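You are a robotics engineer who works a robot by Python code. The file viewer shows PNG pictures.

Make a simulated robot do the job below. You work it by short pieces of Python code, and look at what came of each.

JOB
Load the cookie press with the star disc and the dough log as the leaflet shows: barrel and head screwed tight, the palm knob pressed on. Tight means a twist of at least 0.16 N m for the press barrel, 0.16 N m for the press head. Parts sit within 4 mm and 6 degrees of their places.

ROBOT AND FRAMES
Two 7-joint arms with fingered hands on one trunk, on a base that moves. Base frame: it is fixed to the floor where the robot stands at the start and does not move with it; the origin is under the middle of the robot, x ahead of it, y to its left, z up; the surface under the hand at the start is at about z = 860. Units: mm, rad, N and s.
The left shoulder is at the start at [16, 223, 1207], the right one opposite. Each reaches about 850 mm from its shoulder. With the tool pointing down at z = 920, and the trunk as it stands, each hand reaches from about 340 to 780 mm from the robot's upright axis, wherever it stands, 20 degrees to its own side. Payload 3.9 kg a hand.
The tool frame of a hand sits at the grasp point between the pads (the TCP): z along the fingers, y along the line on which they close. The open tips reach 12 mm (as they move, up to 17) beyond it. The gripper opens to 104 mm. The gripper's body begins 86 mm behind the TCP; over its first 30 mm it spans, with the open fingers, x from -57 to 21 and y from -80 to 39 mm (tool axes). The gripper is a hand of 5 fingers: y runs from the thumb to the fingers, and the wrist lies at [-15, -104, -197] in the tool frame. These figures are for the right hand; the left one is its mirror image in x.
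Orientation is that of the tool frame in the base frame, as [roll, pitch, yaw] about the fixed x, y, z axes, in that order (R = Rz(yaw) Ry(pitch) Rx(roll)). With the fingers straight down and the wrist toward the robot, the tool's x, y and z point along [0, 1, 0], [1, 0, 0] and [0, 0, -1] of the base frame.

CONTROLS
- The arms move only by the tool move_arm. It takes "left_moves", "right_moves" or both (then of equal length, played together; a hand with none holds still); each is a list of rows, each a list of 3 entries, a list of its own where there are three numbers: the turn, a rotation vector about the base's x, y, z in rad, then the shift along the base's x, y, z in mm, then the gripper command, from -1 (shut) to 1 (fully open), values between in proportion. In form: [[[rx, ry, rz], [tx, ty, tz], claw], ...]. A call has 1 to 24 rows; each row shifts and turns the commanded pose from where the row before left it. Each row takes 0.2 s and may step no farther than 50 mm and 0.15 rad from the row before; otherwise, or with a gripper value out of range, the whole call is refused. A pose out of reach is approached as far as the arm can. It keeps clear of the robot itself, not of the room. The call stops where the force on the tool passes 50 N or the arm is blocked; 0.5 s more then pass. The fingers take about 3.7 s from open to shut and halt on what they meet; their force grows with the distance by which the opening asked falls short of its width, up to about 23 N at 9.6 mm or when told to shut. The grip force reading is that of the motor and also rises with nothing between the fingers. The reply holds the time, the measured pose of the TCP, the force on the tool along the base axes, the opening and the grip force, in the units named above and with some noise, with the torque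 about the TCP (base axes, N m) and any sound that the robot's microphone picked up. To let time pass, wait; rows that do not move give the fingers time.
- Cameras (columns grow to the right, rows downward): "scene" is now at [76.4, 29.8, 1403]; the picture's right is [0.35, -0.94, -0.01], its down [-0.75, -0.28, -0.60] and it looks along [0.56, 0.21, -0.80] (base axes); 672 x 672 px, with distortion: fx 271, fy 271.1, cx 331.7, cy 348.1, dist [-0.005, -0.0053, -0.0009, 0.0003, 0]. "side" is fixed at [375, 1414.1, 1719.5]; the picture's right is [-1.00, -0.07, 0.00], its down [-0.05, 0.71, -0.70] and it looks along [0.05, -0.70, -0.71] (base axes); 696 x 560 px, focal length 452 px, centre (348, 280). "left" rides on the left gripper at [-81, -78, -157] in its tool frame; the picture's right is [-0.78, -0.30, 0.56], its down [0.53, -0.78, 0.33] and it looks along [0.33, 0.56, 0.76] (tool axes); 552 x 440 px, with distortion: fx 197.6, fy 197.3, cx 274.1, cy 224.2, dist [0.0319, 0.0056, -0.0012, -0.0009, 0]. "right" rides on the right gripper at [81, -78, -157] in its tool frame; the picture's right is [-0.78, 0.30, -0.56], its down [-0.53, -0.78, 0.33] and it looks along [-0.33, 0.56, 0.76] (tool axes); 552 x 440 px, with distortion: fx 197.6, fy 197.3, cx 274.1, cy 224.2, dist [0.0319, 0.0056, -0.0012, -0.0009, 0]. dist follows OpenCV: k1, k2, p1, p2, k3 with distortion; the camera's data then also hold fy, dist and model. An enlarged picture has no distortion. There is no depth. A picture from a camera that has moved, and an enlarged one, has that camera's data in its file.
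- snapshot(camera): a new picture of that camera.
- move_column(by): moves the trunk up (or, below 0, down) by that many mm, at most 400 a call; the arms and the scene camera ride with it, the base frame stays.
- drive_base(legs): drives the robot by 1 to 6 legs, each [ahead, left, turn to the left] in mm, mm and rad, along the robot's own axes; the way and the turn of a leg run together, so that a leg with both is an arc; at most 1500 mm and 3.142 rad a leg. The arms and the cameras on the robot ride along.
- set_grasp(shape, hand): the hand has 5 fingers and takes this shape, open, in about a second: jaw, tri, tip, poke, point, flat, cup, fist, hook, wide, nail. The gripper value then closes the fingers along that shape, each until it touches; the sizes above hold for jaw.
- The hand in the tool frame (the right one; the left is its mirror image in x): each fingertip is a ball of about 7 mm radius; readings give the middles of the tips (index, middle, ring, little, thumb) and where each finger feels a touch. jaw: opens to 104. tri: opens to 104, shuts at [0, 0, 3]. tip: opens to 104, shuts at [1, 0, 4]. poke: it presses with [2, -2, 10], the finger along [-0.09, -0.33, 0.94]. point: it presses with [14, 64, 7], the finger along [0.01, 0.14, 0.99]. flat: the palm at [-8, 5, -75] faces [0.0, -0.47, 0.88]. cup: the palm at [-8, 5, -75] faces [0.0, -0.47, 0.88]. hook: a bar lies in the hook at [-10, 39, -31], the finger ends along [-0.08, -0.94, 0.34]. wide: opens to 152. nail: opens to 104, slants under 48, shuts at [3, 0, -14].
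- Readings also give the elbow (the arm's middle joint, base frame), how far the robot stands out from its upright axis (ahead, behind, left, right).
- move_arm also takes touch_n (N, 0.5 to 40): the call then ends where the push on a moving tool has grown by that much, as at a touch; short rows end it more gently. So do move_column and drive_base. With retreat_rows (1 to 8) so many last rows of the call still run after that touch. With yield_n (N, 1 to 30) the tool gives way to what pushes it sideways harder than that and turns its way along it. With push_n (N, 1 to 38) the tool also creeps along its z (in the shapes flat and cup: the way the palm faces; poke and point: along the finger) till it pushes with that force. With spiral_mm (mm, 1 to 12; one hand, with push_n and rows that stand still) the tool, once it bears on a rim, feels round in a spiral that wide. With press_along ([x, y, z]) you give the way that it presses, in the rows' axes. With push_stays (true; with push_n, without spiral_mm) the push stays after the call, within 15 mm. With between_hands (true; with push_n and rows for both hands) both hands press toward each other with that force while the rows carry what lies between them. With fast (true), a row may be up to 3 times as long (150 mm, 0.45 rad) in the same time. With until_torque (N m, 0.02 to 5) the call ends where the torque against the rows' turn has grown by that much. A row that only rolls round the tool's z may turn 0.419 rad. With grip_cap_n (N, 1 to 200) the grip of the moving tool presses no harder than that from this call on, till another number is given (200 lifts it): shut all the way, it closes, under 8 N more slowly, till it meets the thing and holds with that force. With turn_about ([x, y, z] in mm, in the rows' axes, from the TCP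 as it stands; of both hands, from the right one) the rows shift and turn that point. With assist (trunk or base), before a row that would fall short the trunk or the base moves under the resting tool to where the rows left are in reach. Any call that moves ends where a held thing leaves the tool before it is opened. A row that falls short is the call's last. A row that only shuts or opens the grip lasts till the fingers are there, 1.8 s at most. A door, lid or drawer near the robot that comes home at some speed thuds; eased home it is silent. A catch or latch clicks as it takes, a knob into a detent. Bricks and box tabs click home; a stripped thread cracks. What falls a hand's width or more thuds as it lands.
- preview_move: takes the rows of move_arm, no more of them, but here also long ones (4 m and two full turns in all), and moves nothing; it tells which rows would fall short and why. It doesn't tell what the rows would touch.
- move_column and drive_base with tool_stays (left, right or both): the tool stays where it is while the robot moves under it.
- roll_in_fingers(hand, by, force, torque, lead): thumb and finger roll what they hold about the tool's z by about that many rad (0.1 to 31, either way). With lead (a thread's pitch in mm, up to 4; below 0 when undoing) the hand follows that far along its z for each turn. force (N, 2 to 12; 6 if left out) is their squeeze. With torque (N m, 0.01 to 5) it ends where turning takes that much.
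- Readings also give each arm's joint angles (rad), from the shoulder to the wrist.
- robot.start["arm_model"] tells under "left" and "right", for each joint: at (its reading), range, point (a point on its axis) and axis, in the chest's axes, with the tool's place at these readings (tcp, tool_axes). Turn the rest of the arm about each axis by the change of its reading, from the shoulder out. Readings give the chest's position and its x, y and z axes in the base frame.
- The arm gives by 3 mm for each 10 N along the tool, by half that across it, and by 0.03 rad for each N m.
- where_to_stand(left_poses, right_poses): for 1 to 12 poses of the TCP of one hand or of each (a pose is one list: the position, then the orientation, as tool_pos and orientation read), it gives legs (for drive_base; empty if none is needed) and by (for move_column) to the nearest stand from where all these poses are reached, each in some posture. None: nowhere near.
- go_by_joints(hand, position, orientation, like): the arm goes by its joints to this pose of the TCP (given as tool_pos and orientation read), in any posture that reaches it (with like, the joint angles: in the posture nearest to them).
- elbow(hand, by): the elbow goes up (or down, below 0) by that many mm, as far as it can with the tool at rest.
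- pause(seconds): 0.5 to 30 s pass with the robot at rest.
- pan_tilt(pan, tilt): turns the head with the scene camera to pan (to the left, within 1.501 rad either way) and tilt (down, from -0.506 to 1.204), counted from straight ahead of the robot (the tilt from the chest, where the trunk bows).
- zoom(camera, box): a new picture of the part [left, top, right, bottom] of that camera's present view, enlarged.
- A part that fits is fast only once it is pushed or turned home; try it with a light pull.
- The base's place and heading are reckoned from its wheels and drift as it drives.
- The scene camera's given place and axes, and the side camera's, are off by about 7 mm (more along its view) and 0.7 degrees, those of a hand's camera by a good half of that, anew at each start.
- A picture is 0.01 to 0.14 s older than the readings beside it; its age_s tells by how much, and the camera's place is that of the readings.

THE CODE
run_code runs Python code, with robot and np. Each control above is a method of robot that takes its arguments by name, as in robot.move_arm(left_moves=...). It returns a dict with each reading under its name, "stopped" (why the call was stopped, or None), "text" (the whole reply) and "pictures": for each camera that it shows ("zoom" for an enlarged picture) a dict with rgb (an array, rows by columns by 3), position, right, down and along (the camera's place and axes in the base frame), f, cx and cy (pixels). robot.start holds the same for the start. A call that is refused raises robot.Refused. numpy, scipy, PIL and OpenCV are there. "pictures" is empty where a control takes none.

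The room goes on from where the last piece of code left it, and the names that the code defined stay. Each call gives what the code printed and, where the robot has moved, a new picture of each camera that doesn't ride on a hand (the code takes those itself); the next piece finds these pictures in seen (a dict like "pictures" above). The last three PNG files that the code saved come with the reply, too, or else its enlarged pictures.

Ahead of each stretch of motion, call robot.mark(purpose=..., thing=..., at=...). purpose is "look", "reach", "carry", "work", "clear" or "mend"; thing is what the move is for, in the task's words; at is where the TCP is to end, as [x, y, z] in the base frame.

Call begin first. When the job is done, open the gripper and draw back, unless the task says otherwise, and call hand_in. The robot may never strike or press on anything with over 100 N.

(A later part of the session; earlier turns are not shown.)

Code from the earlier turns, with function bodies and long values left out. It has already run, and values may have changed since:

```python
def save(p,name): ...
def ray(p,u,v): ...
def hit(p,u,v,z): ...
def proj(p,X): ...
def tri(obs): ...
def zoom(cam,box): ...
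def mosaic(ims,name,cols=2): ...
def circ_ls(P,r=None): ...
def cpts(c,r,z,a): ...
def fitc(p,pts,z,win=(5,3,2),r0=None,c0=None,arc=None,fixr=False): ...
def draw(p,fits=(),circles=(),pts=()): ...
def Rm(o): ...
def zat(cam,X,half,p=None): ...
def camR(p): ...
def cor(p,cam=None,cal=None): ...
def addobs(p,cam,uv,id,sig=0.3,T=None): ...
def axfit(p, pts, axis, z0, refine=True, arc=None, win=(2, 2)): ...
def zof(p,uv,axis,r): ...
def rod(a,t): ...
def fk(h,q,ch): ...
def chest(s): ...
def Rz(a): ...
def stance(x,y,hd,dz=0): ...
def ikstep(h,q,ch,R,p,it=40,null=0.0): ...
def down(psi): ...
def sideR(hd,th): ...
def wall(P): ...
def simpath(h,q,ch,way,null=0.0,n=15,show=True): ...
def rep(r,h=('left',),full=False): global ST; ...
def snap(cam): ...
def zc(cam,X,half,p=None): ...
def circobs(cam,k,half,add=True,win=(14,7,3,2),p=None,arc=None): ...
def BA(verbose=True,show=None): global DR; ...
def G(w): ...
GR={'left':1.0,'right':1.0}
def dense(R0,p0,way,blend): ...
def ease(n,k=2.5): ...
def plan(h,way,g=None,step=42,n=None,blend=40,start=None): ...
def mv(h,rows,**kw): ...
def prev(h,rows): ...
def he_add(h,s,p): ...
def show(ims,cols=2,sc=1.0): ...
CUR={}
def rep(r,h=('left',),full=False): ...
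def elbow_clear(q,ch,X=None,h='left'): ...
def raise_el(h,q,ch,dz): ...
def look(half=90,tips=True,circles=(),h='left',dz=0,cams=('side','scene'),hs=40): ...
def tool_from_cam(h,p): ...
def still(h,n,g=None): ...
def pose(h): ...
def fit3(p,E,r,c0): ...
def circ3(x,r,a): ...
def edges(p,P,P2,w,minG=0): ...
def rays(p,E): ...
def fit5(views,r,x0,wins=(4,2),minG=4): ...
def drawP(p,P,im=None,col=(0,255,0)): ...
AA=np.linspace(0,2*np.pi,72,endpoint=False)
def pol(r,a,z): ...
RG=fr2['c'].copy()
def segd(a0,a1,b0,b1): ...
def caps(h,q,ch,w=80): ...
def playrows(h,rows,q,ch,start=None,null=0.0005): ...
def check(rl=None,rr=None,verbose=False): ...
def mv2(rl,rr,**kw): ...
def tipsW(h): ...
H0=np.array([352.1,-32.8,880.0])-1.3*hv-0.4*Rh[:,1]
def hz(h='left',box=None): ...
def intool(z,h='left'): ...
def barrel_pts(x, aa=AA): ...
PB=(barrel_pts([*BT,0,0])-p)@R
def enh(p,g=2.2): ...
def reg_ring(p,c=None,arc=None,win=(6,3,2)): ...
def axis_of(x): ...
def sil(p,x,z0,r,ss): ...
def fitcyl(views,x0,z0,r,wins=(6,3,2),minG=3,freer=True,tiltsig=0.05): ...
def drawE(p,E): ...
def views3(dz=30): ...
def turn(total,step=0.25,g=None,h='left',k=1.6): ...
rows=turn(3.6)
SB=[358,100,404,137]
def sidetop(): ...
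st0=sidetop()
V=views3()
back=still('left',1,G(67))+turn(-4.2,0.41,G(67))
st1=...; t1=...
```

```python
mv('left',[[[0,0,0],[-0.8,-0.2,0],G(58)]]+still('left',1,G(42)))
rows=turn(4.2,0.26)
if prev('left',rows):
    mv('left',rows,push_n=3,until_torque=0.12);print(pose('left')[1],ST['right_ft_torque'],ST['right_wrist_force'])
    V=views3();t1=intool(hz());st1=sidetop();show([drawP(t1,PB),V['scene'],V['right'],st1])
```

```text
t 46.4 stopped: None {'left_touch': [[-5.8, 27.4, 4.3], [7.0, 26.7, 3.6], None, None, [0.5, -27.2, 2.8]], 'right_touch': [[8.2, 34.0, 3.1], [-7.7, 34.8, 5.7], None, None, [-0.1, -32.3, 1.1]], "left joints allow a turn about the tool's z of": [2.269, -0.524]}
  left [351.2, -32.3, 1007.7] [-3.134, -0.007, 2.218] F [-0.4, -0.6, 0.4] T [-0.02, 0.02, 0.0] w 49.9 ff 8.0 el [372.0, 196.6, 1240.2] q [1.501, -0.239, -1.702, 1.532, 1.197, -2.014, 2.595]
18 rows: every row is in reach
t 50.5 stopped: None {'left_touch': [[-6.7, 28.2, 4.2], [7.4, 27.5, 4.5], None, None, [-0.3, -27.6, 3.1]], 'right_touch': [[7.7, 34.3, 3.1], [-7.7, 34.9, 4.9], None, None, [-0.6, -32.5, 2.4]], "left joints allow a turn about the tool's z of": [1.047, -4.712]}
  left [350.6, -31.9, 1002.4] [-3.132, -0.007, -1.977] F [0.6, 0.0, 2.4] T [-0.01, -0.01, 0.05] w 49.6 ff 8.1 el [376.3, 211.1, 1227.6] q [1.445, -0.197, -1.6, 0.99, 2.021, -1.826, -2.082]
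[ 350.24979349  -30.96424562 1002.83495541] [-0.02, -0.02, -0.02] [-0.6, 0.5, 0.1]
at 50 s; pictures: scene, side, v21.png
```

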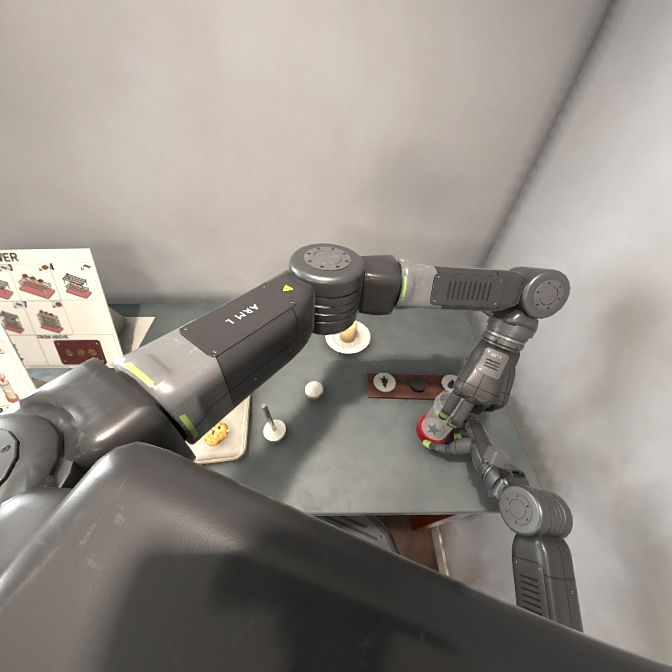

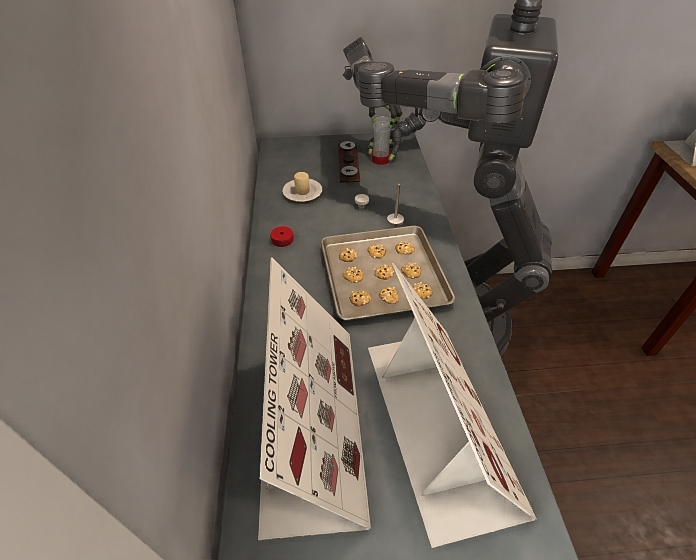

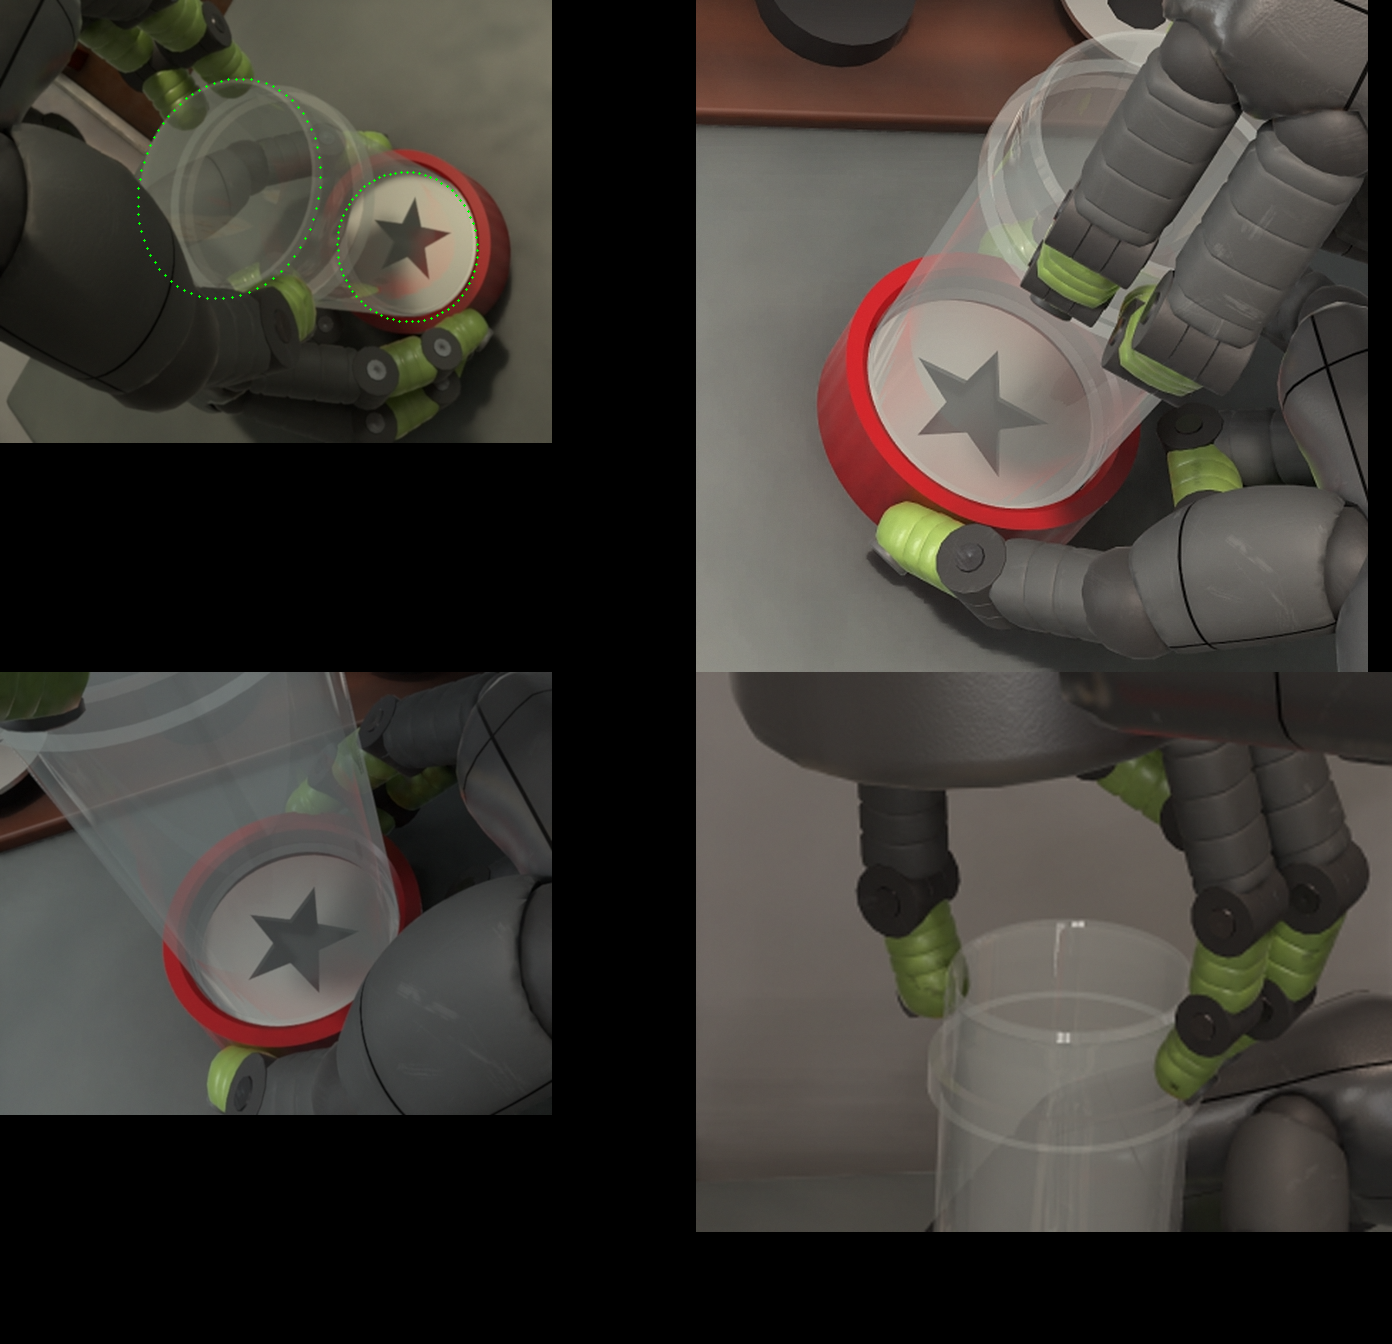

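```python
back=still('left',1,G(67))+turn(-4.2,0.41,G(67))
back[2][1]=[0,0,0]
mv('left',back+[[[0,0,0],[0.2,-0.4,0.6],G(58)]]+still('left',1,G(42)))
rows=turn(4.5,0.23)
if ST['stopped'] is None and prev('left',rows):
    mv('left',rows,push_n=3,until_torque=0.12);print(pose('left')[1],ST['right_ft_torque'],ST['right_wrist_force'])
    V=views3();t1=intool(hz());st1=sidetop();show([drawP(t1,PB),V['scene'],V['right'],st1])
```

```text
t 56.4 stopped: None {'left_touch': [[-8.0, 25.3, 4.0], [8.2, 26.1, 3.7], None, None, [1.1, -27.6, 2.9]], 'right_touch': [[8.0, 34.2, 2.4], [-7.4, 34.3, 5.5], None, None, [-0.5, -32.5, 1.5]], "left joints allow a turn about the tool's z of": [2.269, -0.524]}
  left [352.4, -32.5, 1003.2] [-3.132, -0.005, 2.216] F [0.9, -0.6, -0.4] T [0.02, 0.01, 0.03] w 48.3 ff 7.7 el [367.1, 200.6, 1236.4] q [1.482, -0.236, -1.695, 1.531, 1.171, -2.021, 2.587]
21 rows: every row is in reach
t 61.1 stopped: None {'left_touch': [[-8.5, 24.5, 4.1], [7.9, 25.6, 3.5], None, None, [-0.1, -28.0, 2.9]], 'right_touch': [[7.9, 34.8, 4.1], [-7.8, 35.7, 5.0], None, None, [-0.5, -32.2, 2.3]], "left joints allow a turn about the tool's z of": [0.698, -4.887]}
  left [350.7, -31.4, 1000.9] [-3.135, -0.005, -2.278] F [-0.6, 1.3, -0.4] T [0.0, 0.02, 0.03] w 48.3 ff 8.2 el [362.5, 186.8, 1228.1] q [1.45, -0.278, -1.628, 0.927, 1.936, -1.946, -2.351]
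[ 351.01165386  -31.28928377 1000.43915058] [-0.01, 0.02, -0.05] [1.2, -0.7, 1.0]
at 61 s; pictures: scene, side, v22.png
```

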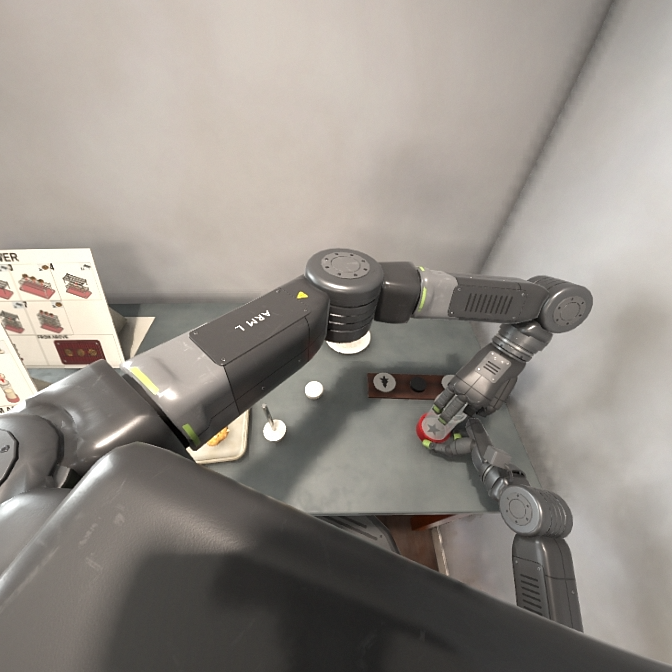

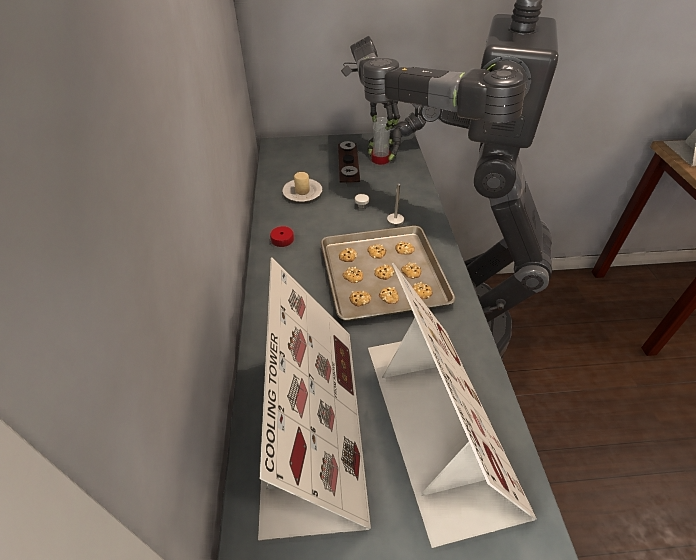

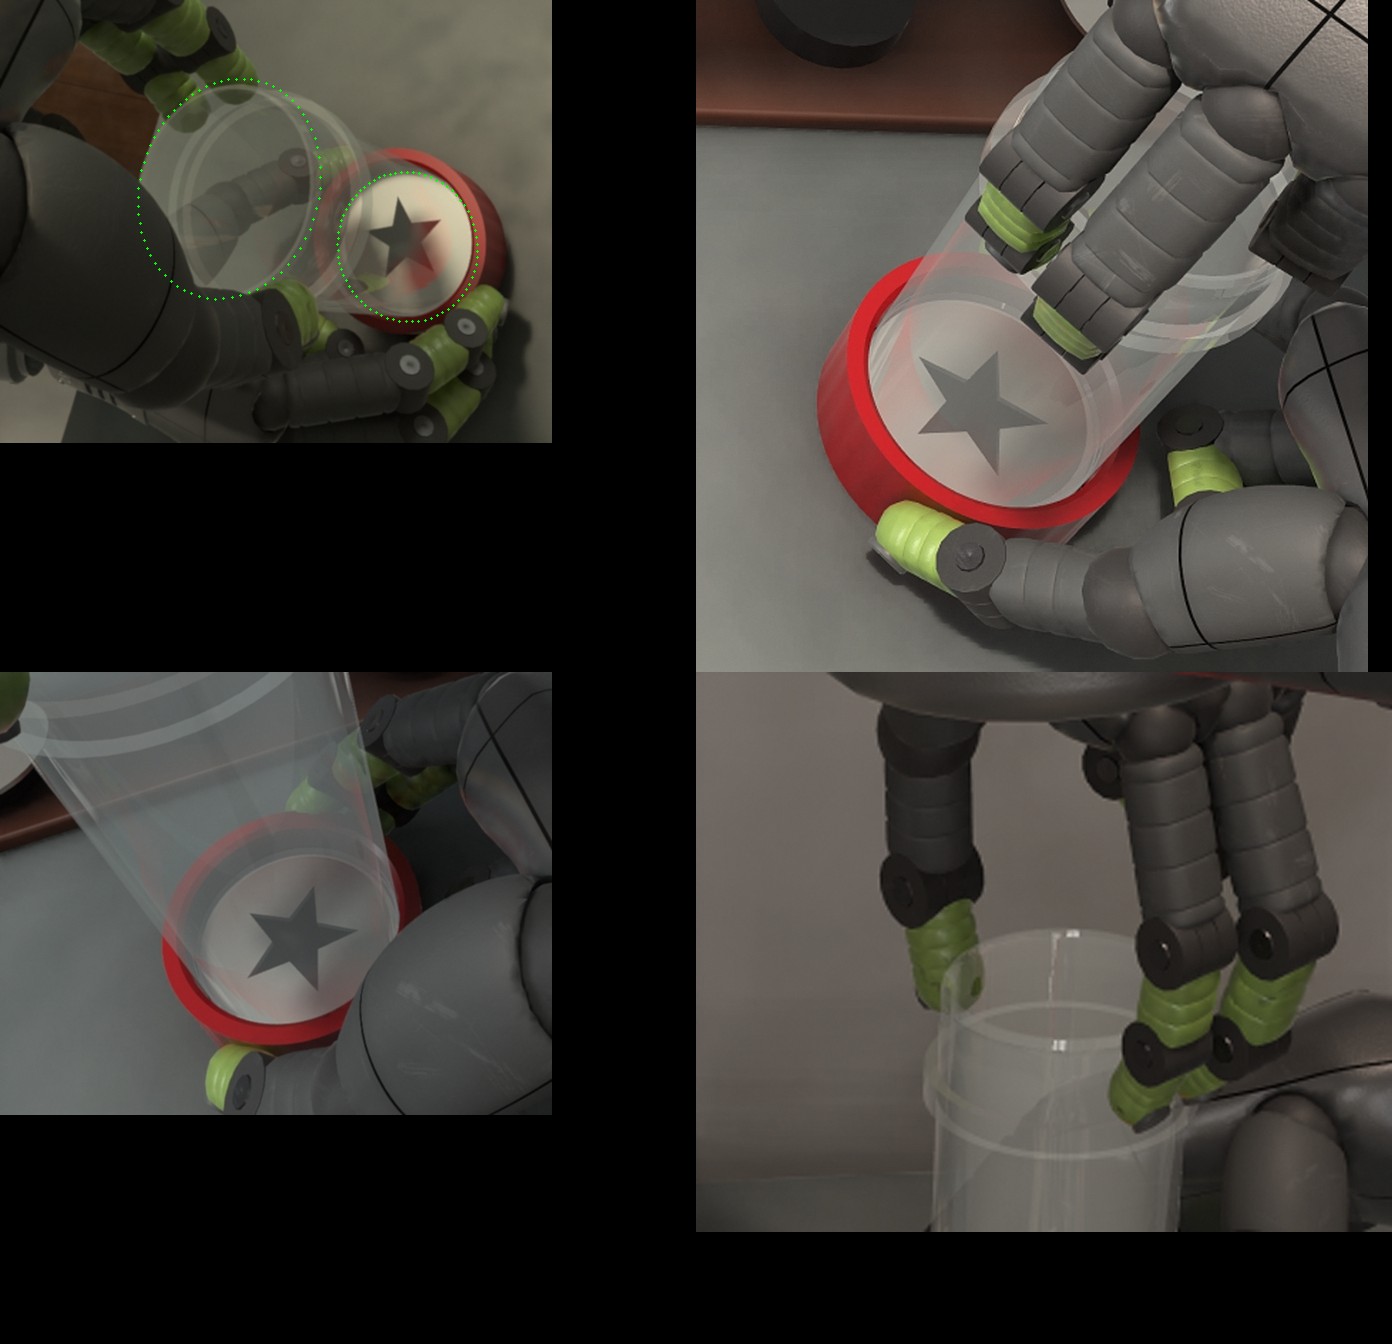

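```python
back=still('left',1,G(67))+turn(-2.8,0.41,G(67))
mv('left',back+[[[0,0,0],[0.4,-0.6,0],G(58)]]+still('left',1,G(36)),grip_cap_n=11)
rows=turn(2.4,0.12)
if ST['stopped'] is None:
    mv('left',rows,push_n=3,until_torque=0.18);print(pose('left')[1],ST['right_ft_torque'],ST['right_wrist_force'])
    V=views3();t1=intool(hz());st1=sidetop();show([drawP(t1,PB),V['scene'],V['right'],st1])
```

```text
t 66.1 stopped: None {'left_touch': [[-6.7, 25.5, 3.6], [7.2, 25.8, 4.3], None, None, [-0.1, -28.2, 2.5]], 'right_touch': [[7.7, 33.7, 3.8], [-8.9, 34.8, 5.0], None, None, [0.1, -33.3, 2.0]], "left joints allow a turn about the tool's z of": [3.491, -2.269]}
  left [352.4, -32.9, 1001.1] [-3.13, -0.008, 0.516] F [0.5, 0.0, -0.1] T [-0.03, 0.0, 0.01] w 47.9 ff 10.9 el [403.3, 355.7, 1194.7] q [1.342, 0.246, -1.571, 1.97, 0.829, -1.223, 0.97]
t 68.2 stopped: stopped in row 7 (left hand): the torque grew by the amount asked; the commanded pose is now the measured one {'left_touch': [[-6.8, 25.2, 4.5], [7.0, 25.2, 3.8], None, None, [-1.0, -28.9, 2.3]], 'right_touch': [[8.3, 33.4, 3.9], [-8.7, 33.7, 4.6], None, None, [0.4, -32.7, 2.7]], "left joints allow a turn about the tool's z of": [2.967, -2.793], 'stopped in row 7 (left hand)': 'the torque grew by the amount asked; the commanded pose is now the measured one'}
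  left [353.1, -33.4, 1000.4] [-3.13, -0.009, -0.108] F [-0.7, 0.2, 1.4] T [-0.04, 0.02, 0.19] w 47.7 ff 11.4 el [406.8, 368.3, 1206.5] q [1.384, 0.297, -1.576, 1.812, 1.328, -0.923, 0.077]
[ 352.92734393  -33.15894074 1000.20980718] [0.01, -0.02, -0.16] [-0.1, 0.6, -0.2]
at 68 s; pictures: scene, side, v23.png
```

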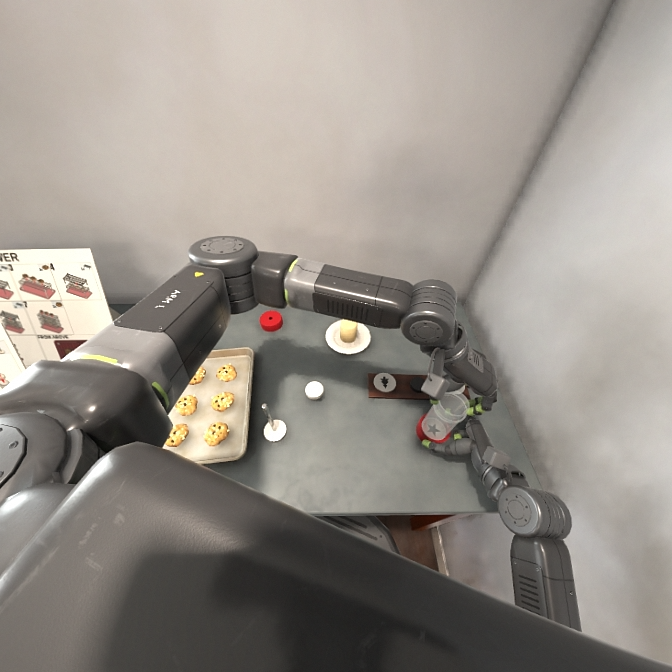

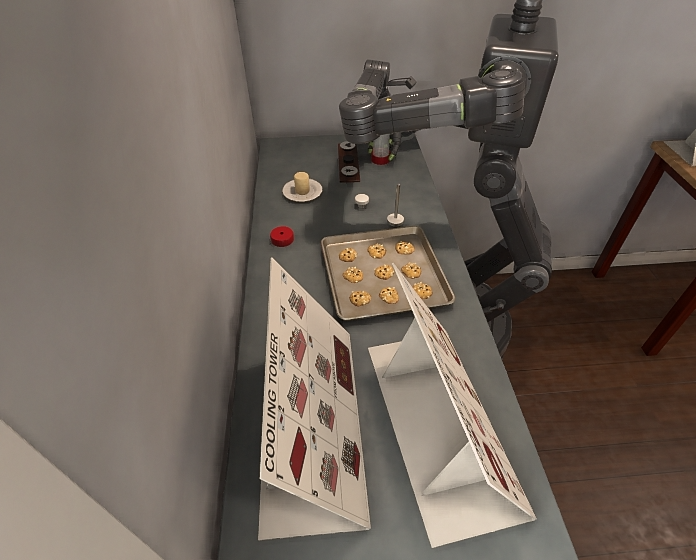

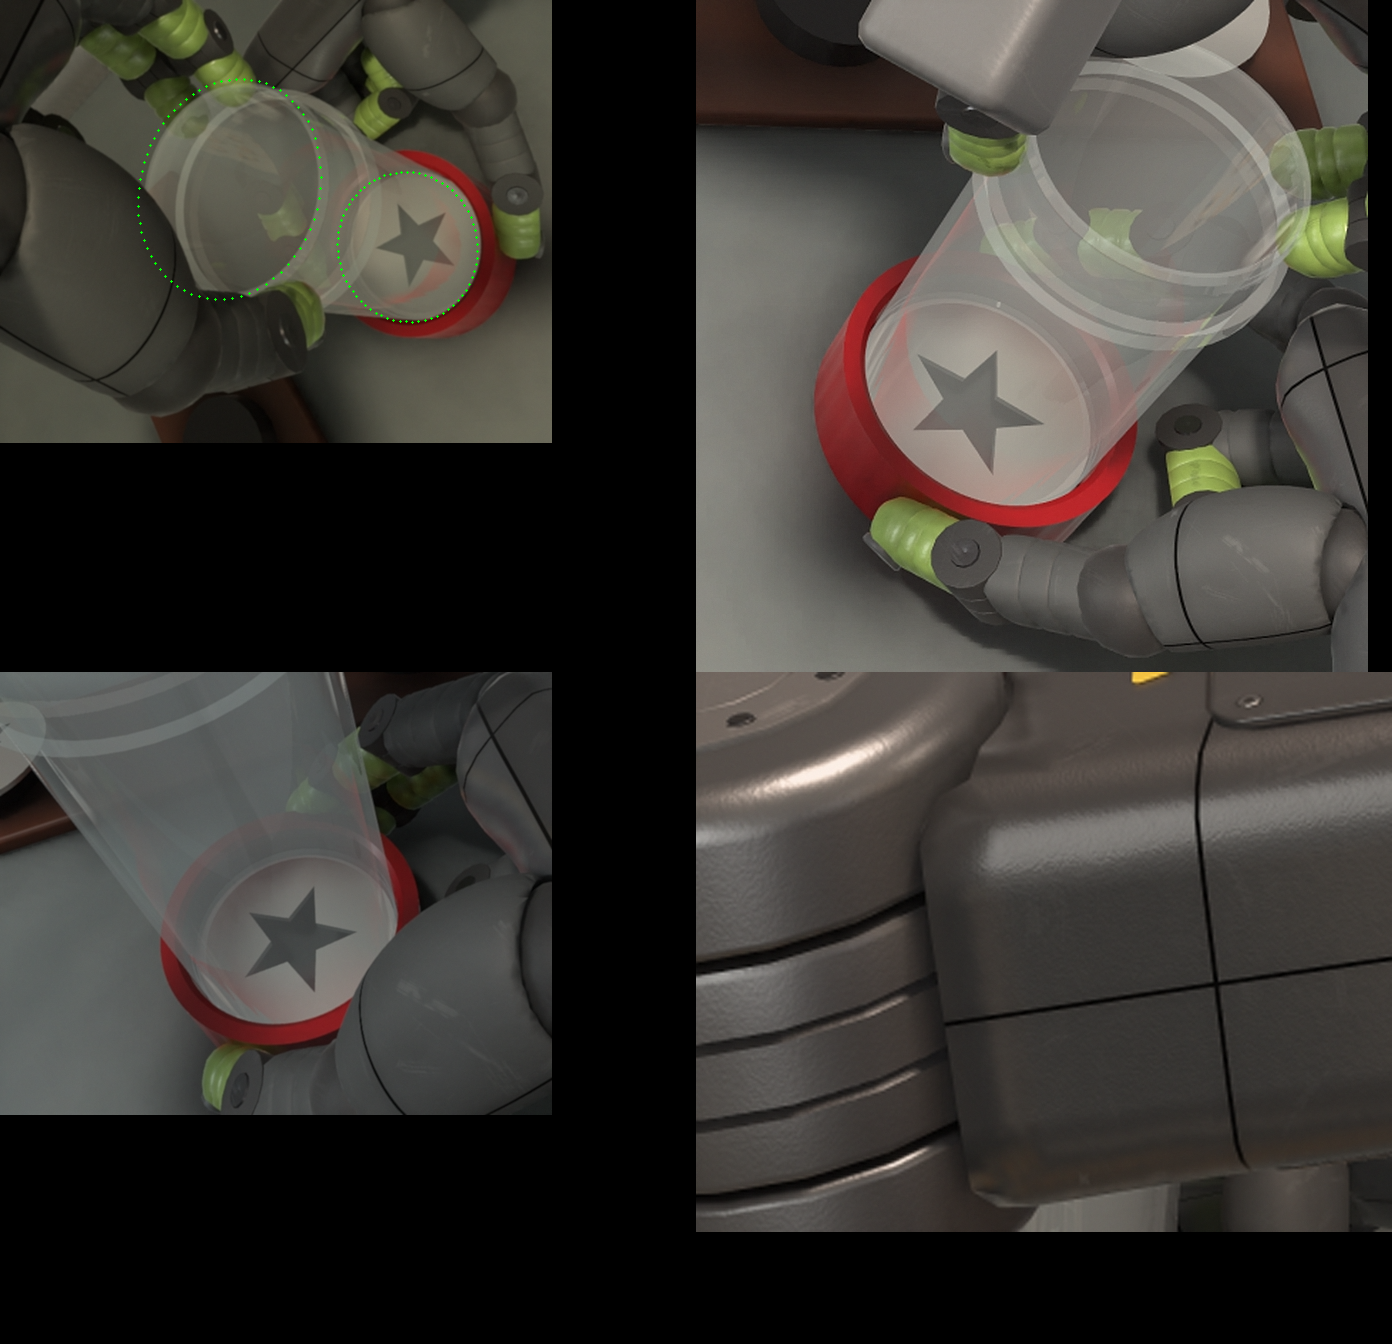

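```python
mv('left',[[[0,0,-0.02],[0,0,0],GR['left']]]*3);print(ST['right_ft_torque'],ST['right_wrist_force'])
```

```text
t 69.2 stopped: None {'left_touch': [[-7.0, 25.1, 4.5], [8.1, 24.9, 3.9], None, None, [-0.4, -29.6, 2.4]], 'right_touch': [[7.6, 33.8, 4.2], [-8.1, 33.8, 5.2], None, None, [1.3, -33.0, 3.3]], "left joints allow a turn about the tool's z of": [2.793, -2.793]}
  left [353.4, -32.7, 1001.0] [-3.132, -0.009, -0.159] F [-0.5, -1.3, 1.4] T [-0.04, -0.02, 0.29] w 47.7 ff 10.9 el [407.4, 371.3, 1204.8] q [1.381, 0.298, -1.569, 1.798, 1.377, -0.922, -0.009]
[-0.03, -0.02, -0.23] [0.4, 1.0, 0.3]
at 69 s; pictures: scene, side
```

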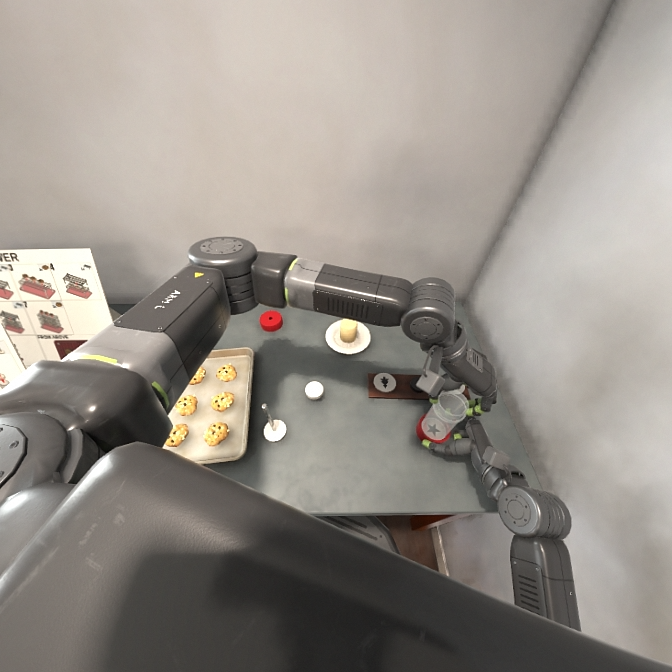

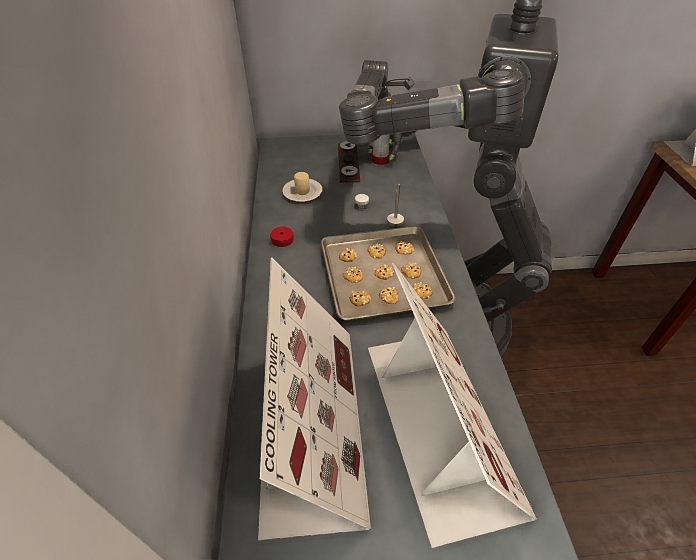

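```python
DG=np.array([602.5,185.5,924.])
vs=[(zc('scene',DG-[0,0,25],30),(-48,-8)),(zc('side',DG-[0,0,25],30),(-48,-8))]
xd,Es=fitcyl(vs,np.array([*DG[:2],0,0]),DG[2],23.5,wins=(8,4,2),tiltsig=0.002)
DG[:2]=xd[:2]
Rd=down(-70)
robot.mark(purpose='clear',thing='press barrel',at=[353,-30,1045])
R,p=pose('left')
rows=plan('left',[(R,p+[0,0,50]),(Rd,[DG[0]-40,DG[1]-35,1010]),(Rd,[DG[0],DG[1],948])],G(66),blend=25)
check(rows)
mv('left',still('left',1,G(66)))
robot.mark(purpose='reach',thing='dough log',at=[DG[0],DG[1],920])
if prev('left',rows):
    mv('left',rows);print(pose('left')[1])
    zl=zc('left',DG,70,CUR['left'])
    show([drawP(p,cpts(DG,xd[4],DG[2],AA),drawE(p,E)) for (p,_),E in zip(vs,Es)]+[drawP(zl,cpts(DG,xd[4],DG[2],AA)),draw(zc('side',DG,30),pts=tipsW('left'))])
```

```text
cyl [602.61 186.02] tilt deg [-0.08  0.01] r 23.46 inl 121 122
arms (40, 'fing', 'palm') wall (106, 'wrist') rod (169, 'elbow') end elbows [ 369.  501. 1190.] [-115. -132.  960.]
t 70.8 stopped: None {'left_mean force': [-0.19, -0.38, 0.59], 'right_mean force': [0.5, 0.68, 0.46], 'right_touch': [[8.1, 33.8, 3.8], [-8.3, 34.9, 5.1], None, None, [-1.1, -32.7, 2.8]], "left joints allow a turn about the tool's z of": [2.793, -2.793]}
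  left [353.7, -33.0, 1000.6] [-3.131, -0.009, -0.168] F [0.3, 0.2, -0.1] T [-0.01, -0.04, 0.02] w 67.4 ff 0.0 el [411.2, 368.9, 1208.3] q [1.381, 0.297, -1.569, 1.791, 1.384, -0.923, -0.021]
12 rows: every row is in reach
t 74.4 stopped: None {'right_touch': [[8.3, 34.3, 3.0], [-8.0, 34.9, 5.0], None, None, [-0.5, -33.0, 2.4]], "left joints allow a turn about the tool's z of": [1.222, -3.316]}
  left [602.8, 185.8, 947.6] [-3.138, 0.001, 0.333] F [0.0, -0.2, 0.9] T [0.01, 0.02, -0.02] w 67.5 ff 0.0 el [372.4, 503.8, 1187.5] q [1.251, 0.719, -1.435, 1.358, 1.646, -0.859, -0.503]
[602.26802318 186.40628512 946.77045827]
at 74 s; pictures: scene, side, v24.png
```

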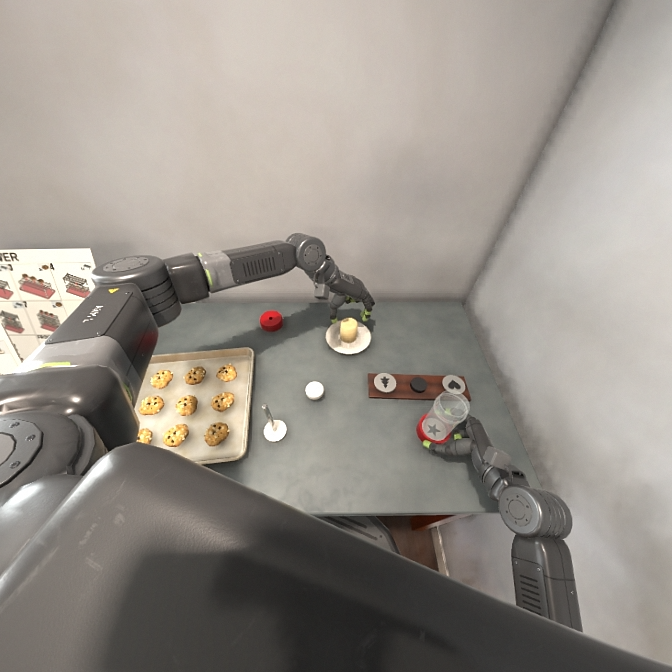

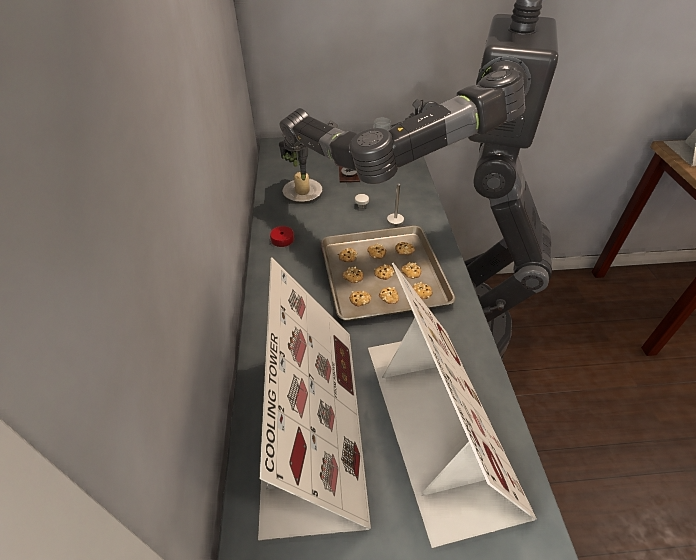

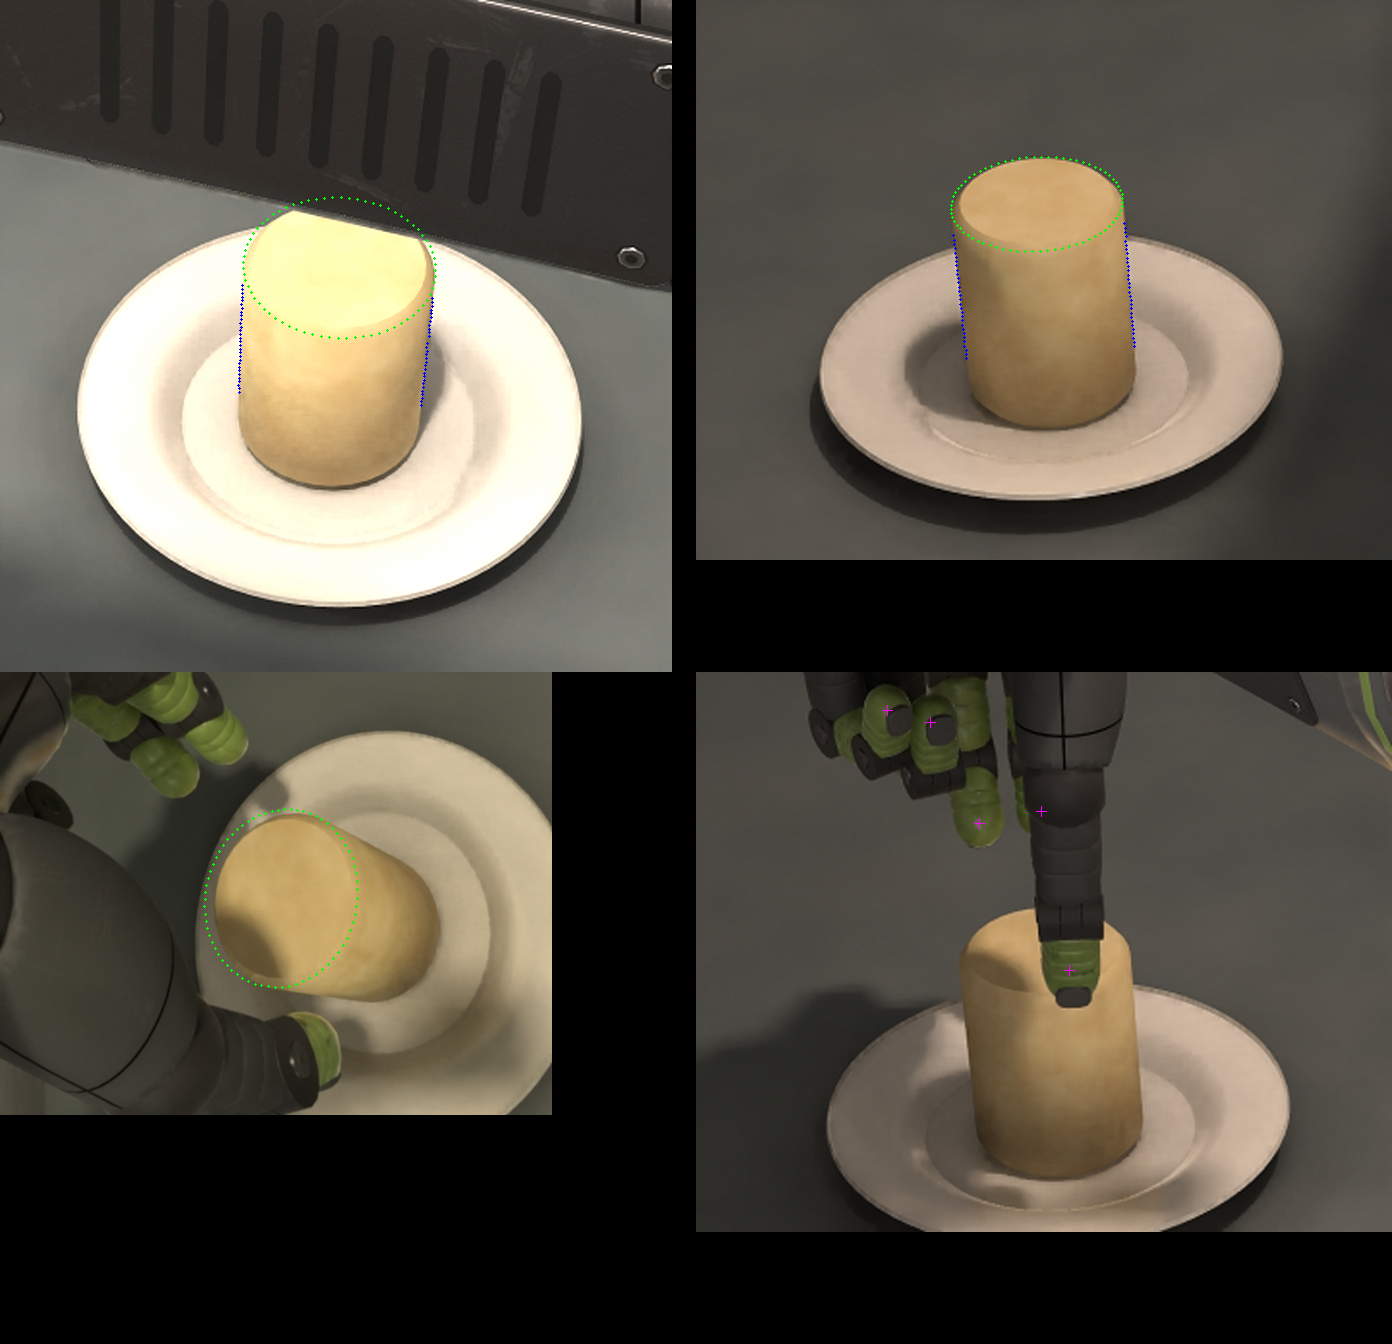

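```python
V={'scene':zc('scene',RG+[0,0,60],42),'right':zc('right',RG+[0,0,45],150,CUR['right'])}
fr=fitc(V['scene'],None,888.1,r0=34,c0=RG,win=(5,3,2),fixr=True);print(fr['c'],fr['n']);RG=fr['c'].copy()
V['right']=reg_ring(V['right'])
vs=[(V['scene'],(3,85)),(V['right'],(3,80))]
xb,Es=fitcyl(vs,np.array([*RG[:2],0,0]),890,28,wins=(6,3,2))
BTOP=np.array([xb[0],xb[1],890])+axis_of(xb)*114.3;print(BTOP)
ims=[drawP(p,np.r_[cpts(BTOP,28,BTOP[2],AA),cpts(BTOP,26,BTOP[2],AA)],drawE(p,E)) for (p,_),E in zip(vs,Es)]
td=np.array([DG[0],DG[1],919.0])
mv('left',plan('left',[(Rd,td)],G(60),n=4)+still('left',1,G(52))+still('left',1,G(34)),grip_cap_n=6);print(pose('left')[1])
h0=hz();show(ims+[h0,zc('side',DG,30)])
```

```text
[351.43375852 -32.30058973 888.1       ] 110
 ring in right [-0.6 -0.7  0. ] 112
 cyl [351.33 -32.19] tilt deg [0.02 0.19] r 27.97 inl 121 121
[ 351.72226289  -32.21717952 1004.2993365 ]
t 77.4 stopped: None {'left_mean force': [0.08, 0.15, -0.08], 'left_touch': [[-6.9, 22.2, 4.0], [6.9, 21.8, 4.1], None, None, [-0.8, -24.1, 3.0]], 'right_mean force': [-0.39, -0.79, 0.77], 'right_touch': [[8.1, 34.0, 3.8], [-7.6, 33.7, 4.1], None, None, [0.3, -32.7, 2.3]], "left joints allow a turn about the tool's z of": [1.047, -3.142]}
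  left [603.0, 185.2, 920.7] [-3.137, 0.0, 0.351] F [0.1, -0.3, -0.1] T [0.0, 0.03, 0.02] w 40.5 ff 5.6 el [370.7, 496.5, 1177.7] q [1.218, 0.698, -1.464, 1.321, 1.641, -0.799, -0.511]
[602.87303408 184.7072027  920.14489535]
at 77 s; pictures: scene, side, v25.png
```

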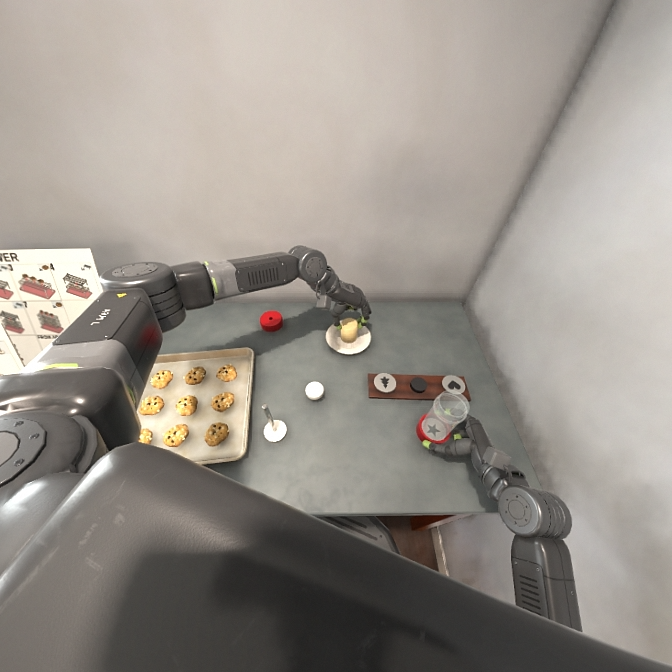

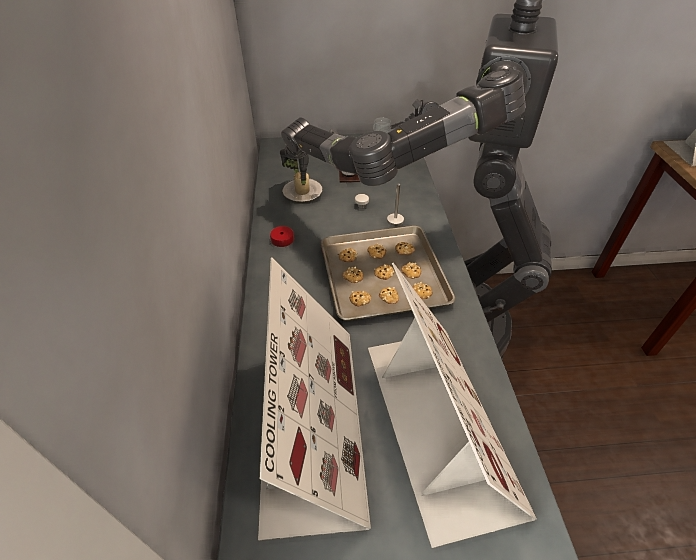

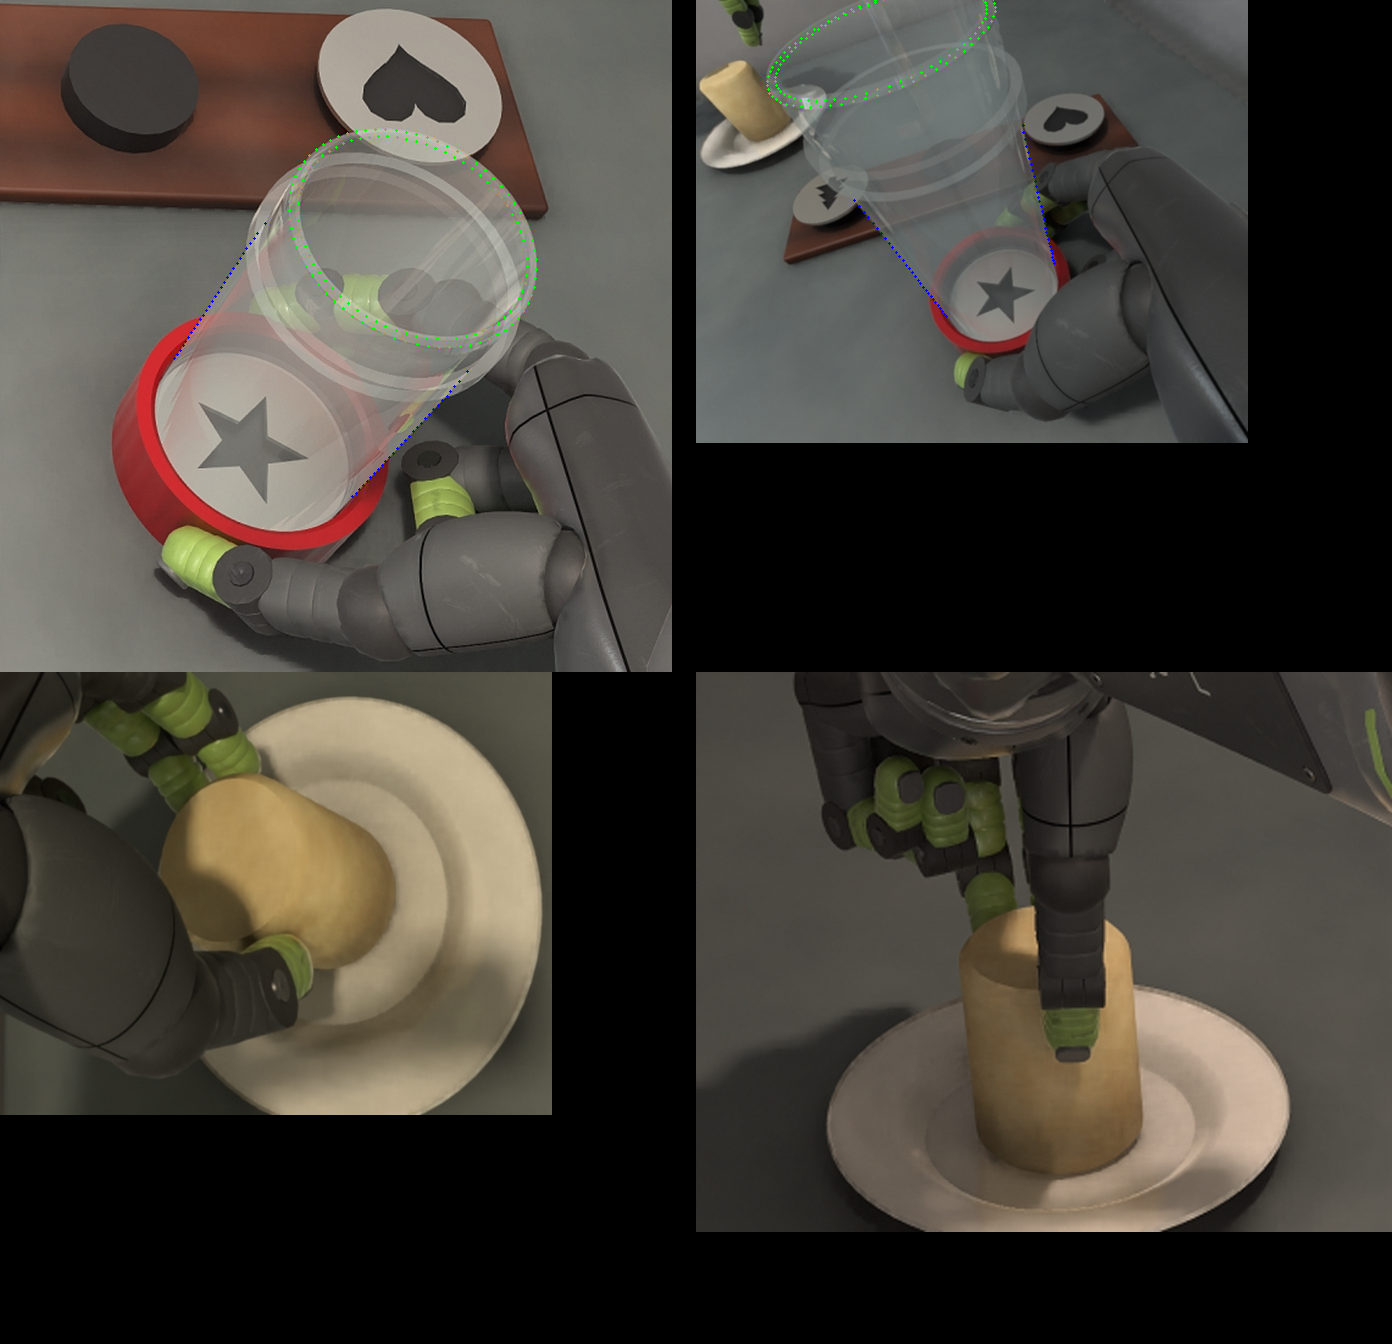

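```python
Rd2=down(-88);t5=np.array([BTOP[0],BTOP[1],1066.])
robot.mark(purpose='carry',thing='dough log',at=[BTOP[0],BTOP[1],1018])
R,p=pose('left')
rows=plan('left',[(Rd,p+[0,0,45]),(Rd2,[410,20,1084]),(Rd2,t5+[0,0,16]),(Rd2,t5)],step=36,blend=35)
check(rows)
if prev('left',rows):
    mv('left',rows);print(pose('left')[1])
    V={'scene':zc('scene',BTOP+[0,0,5],36),'side':zc('side',BTOP,36),'right':zc('right',BTOP+[0,0,5],130,CUR['right']),'left':hz()}
    show([drawP(v,cpts(BTOP,26,BTOP[2],AA)) for v in V.values()])
```

```text
arms (69, 'fing', 'cam') wall (105, 'wrist') rod (194, 'elbow') end elbows [ 412.  371. 1247.] [-114. -135.  961.]
14 rows: every row is in reach
t 80.8 stopped: None {'left_touch': [[-6.8, 22.6, 3.9], [7.3, 21.9, 4.0], None, None, [0.3, -23.9, 3.5]], 'right_touch': [[8.2, 34.5, 4.7], [-7.5, 34.2, 5.2], None, None, [-0.7, -32.6, 1.8]], "left joints allow a turn about the tool's z of": [2.967, -2.793]}
  left [349.7, -32.7, 1067.1] [3.14, 0.002, 0.038] F [-0.3, 0.8, -2.0] T [-0.01, -0.02, -0.04] w 40.2 ff 6.4 el [416.9, 371.6, 1250.2] q [1.518, 0.309, -1.52, 1.899, 1.335, -0.998, 0.333]
[ 349.4032738   -33.10904082 1066.87442964]
at 81 s; pictures: scene, side, v26.png
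```

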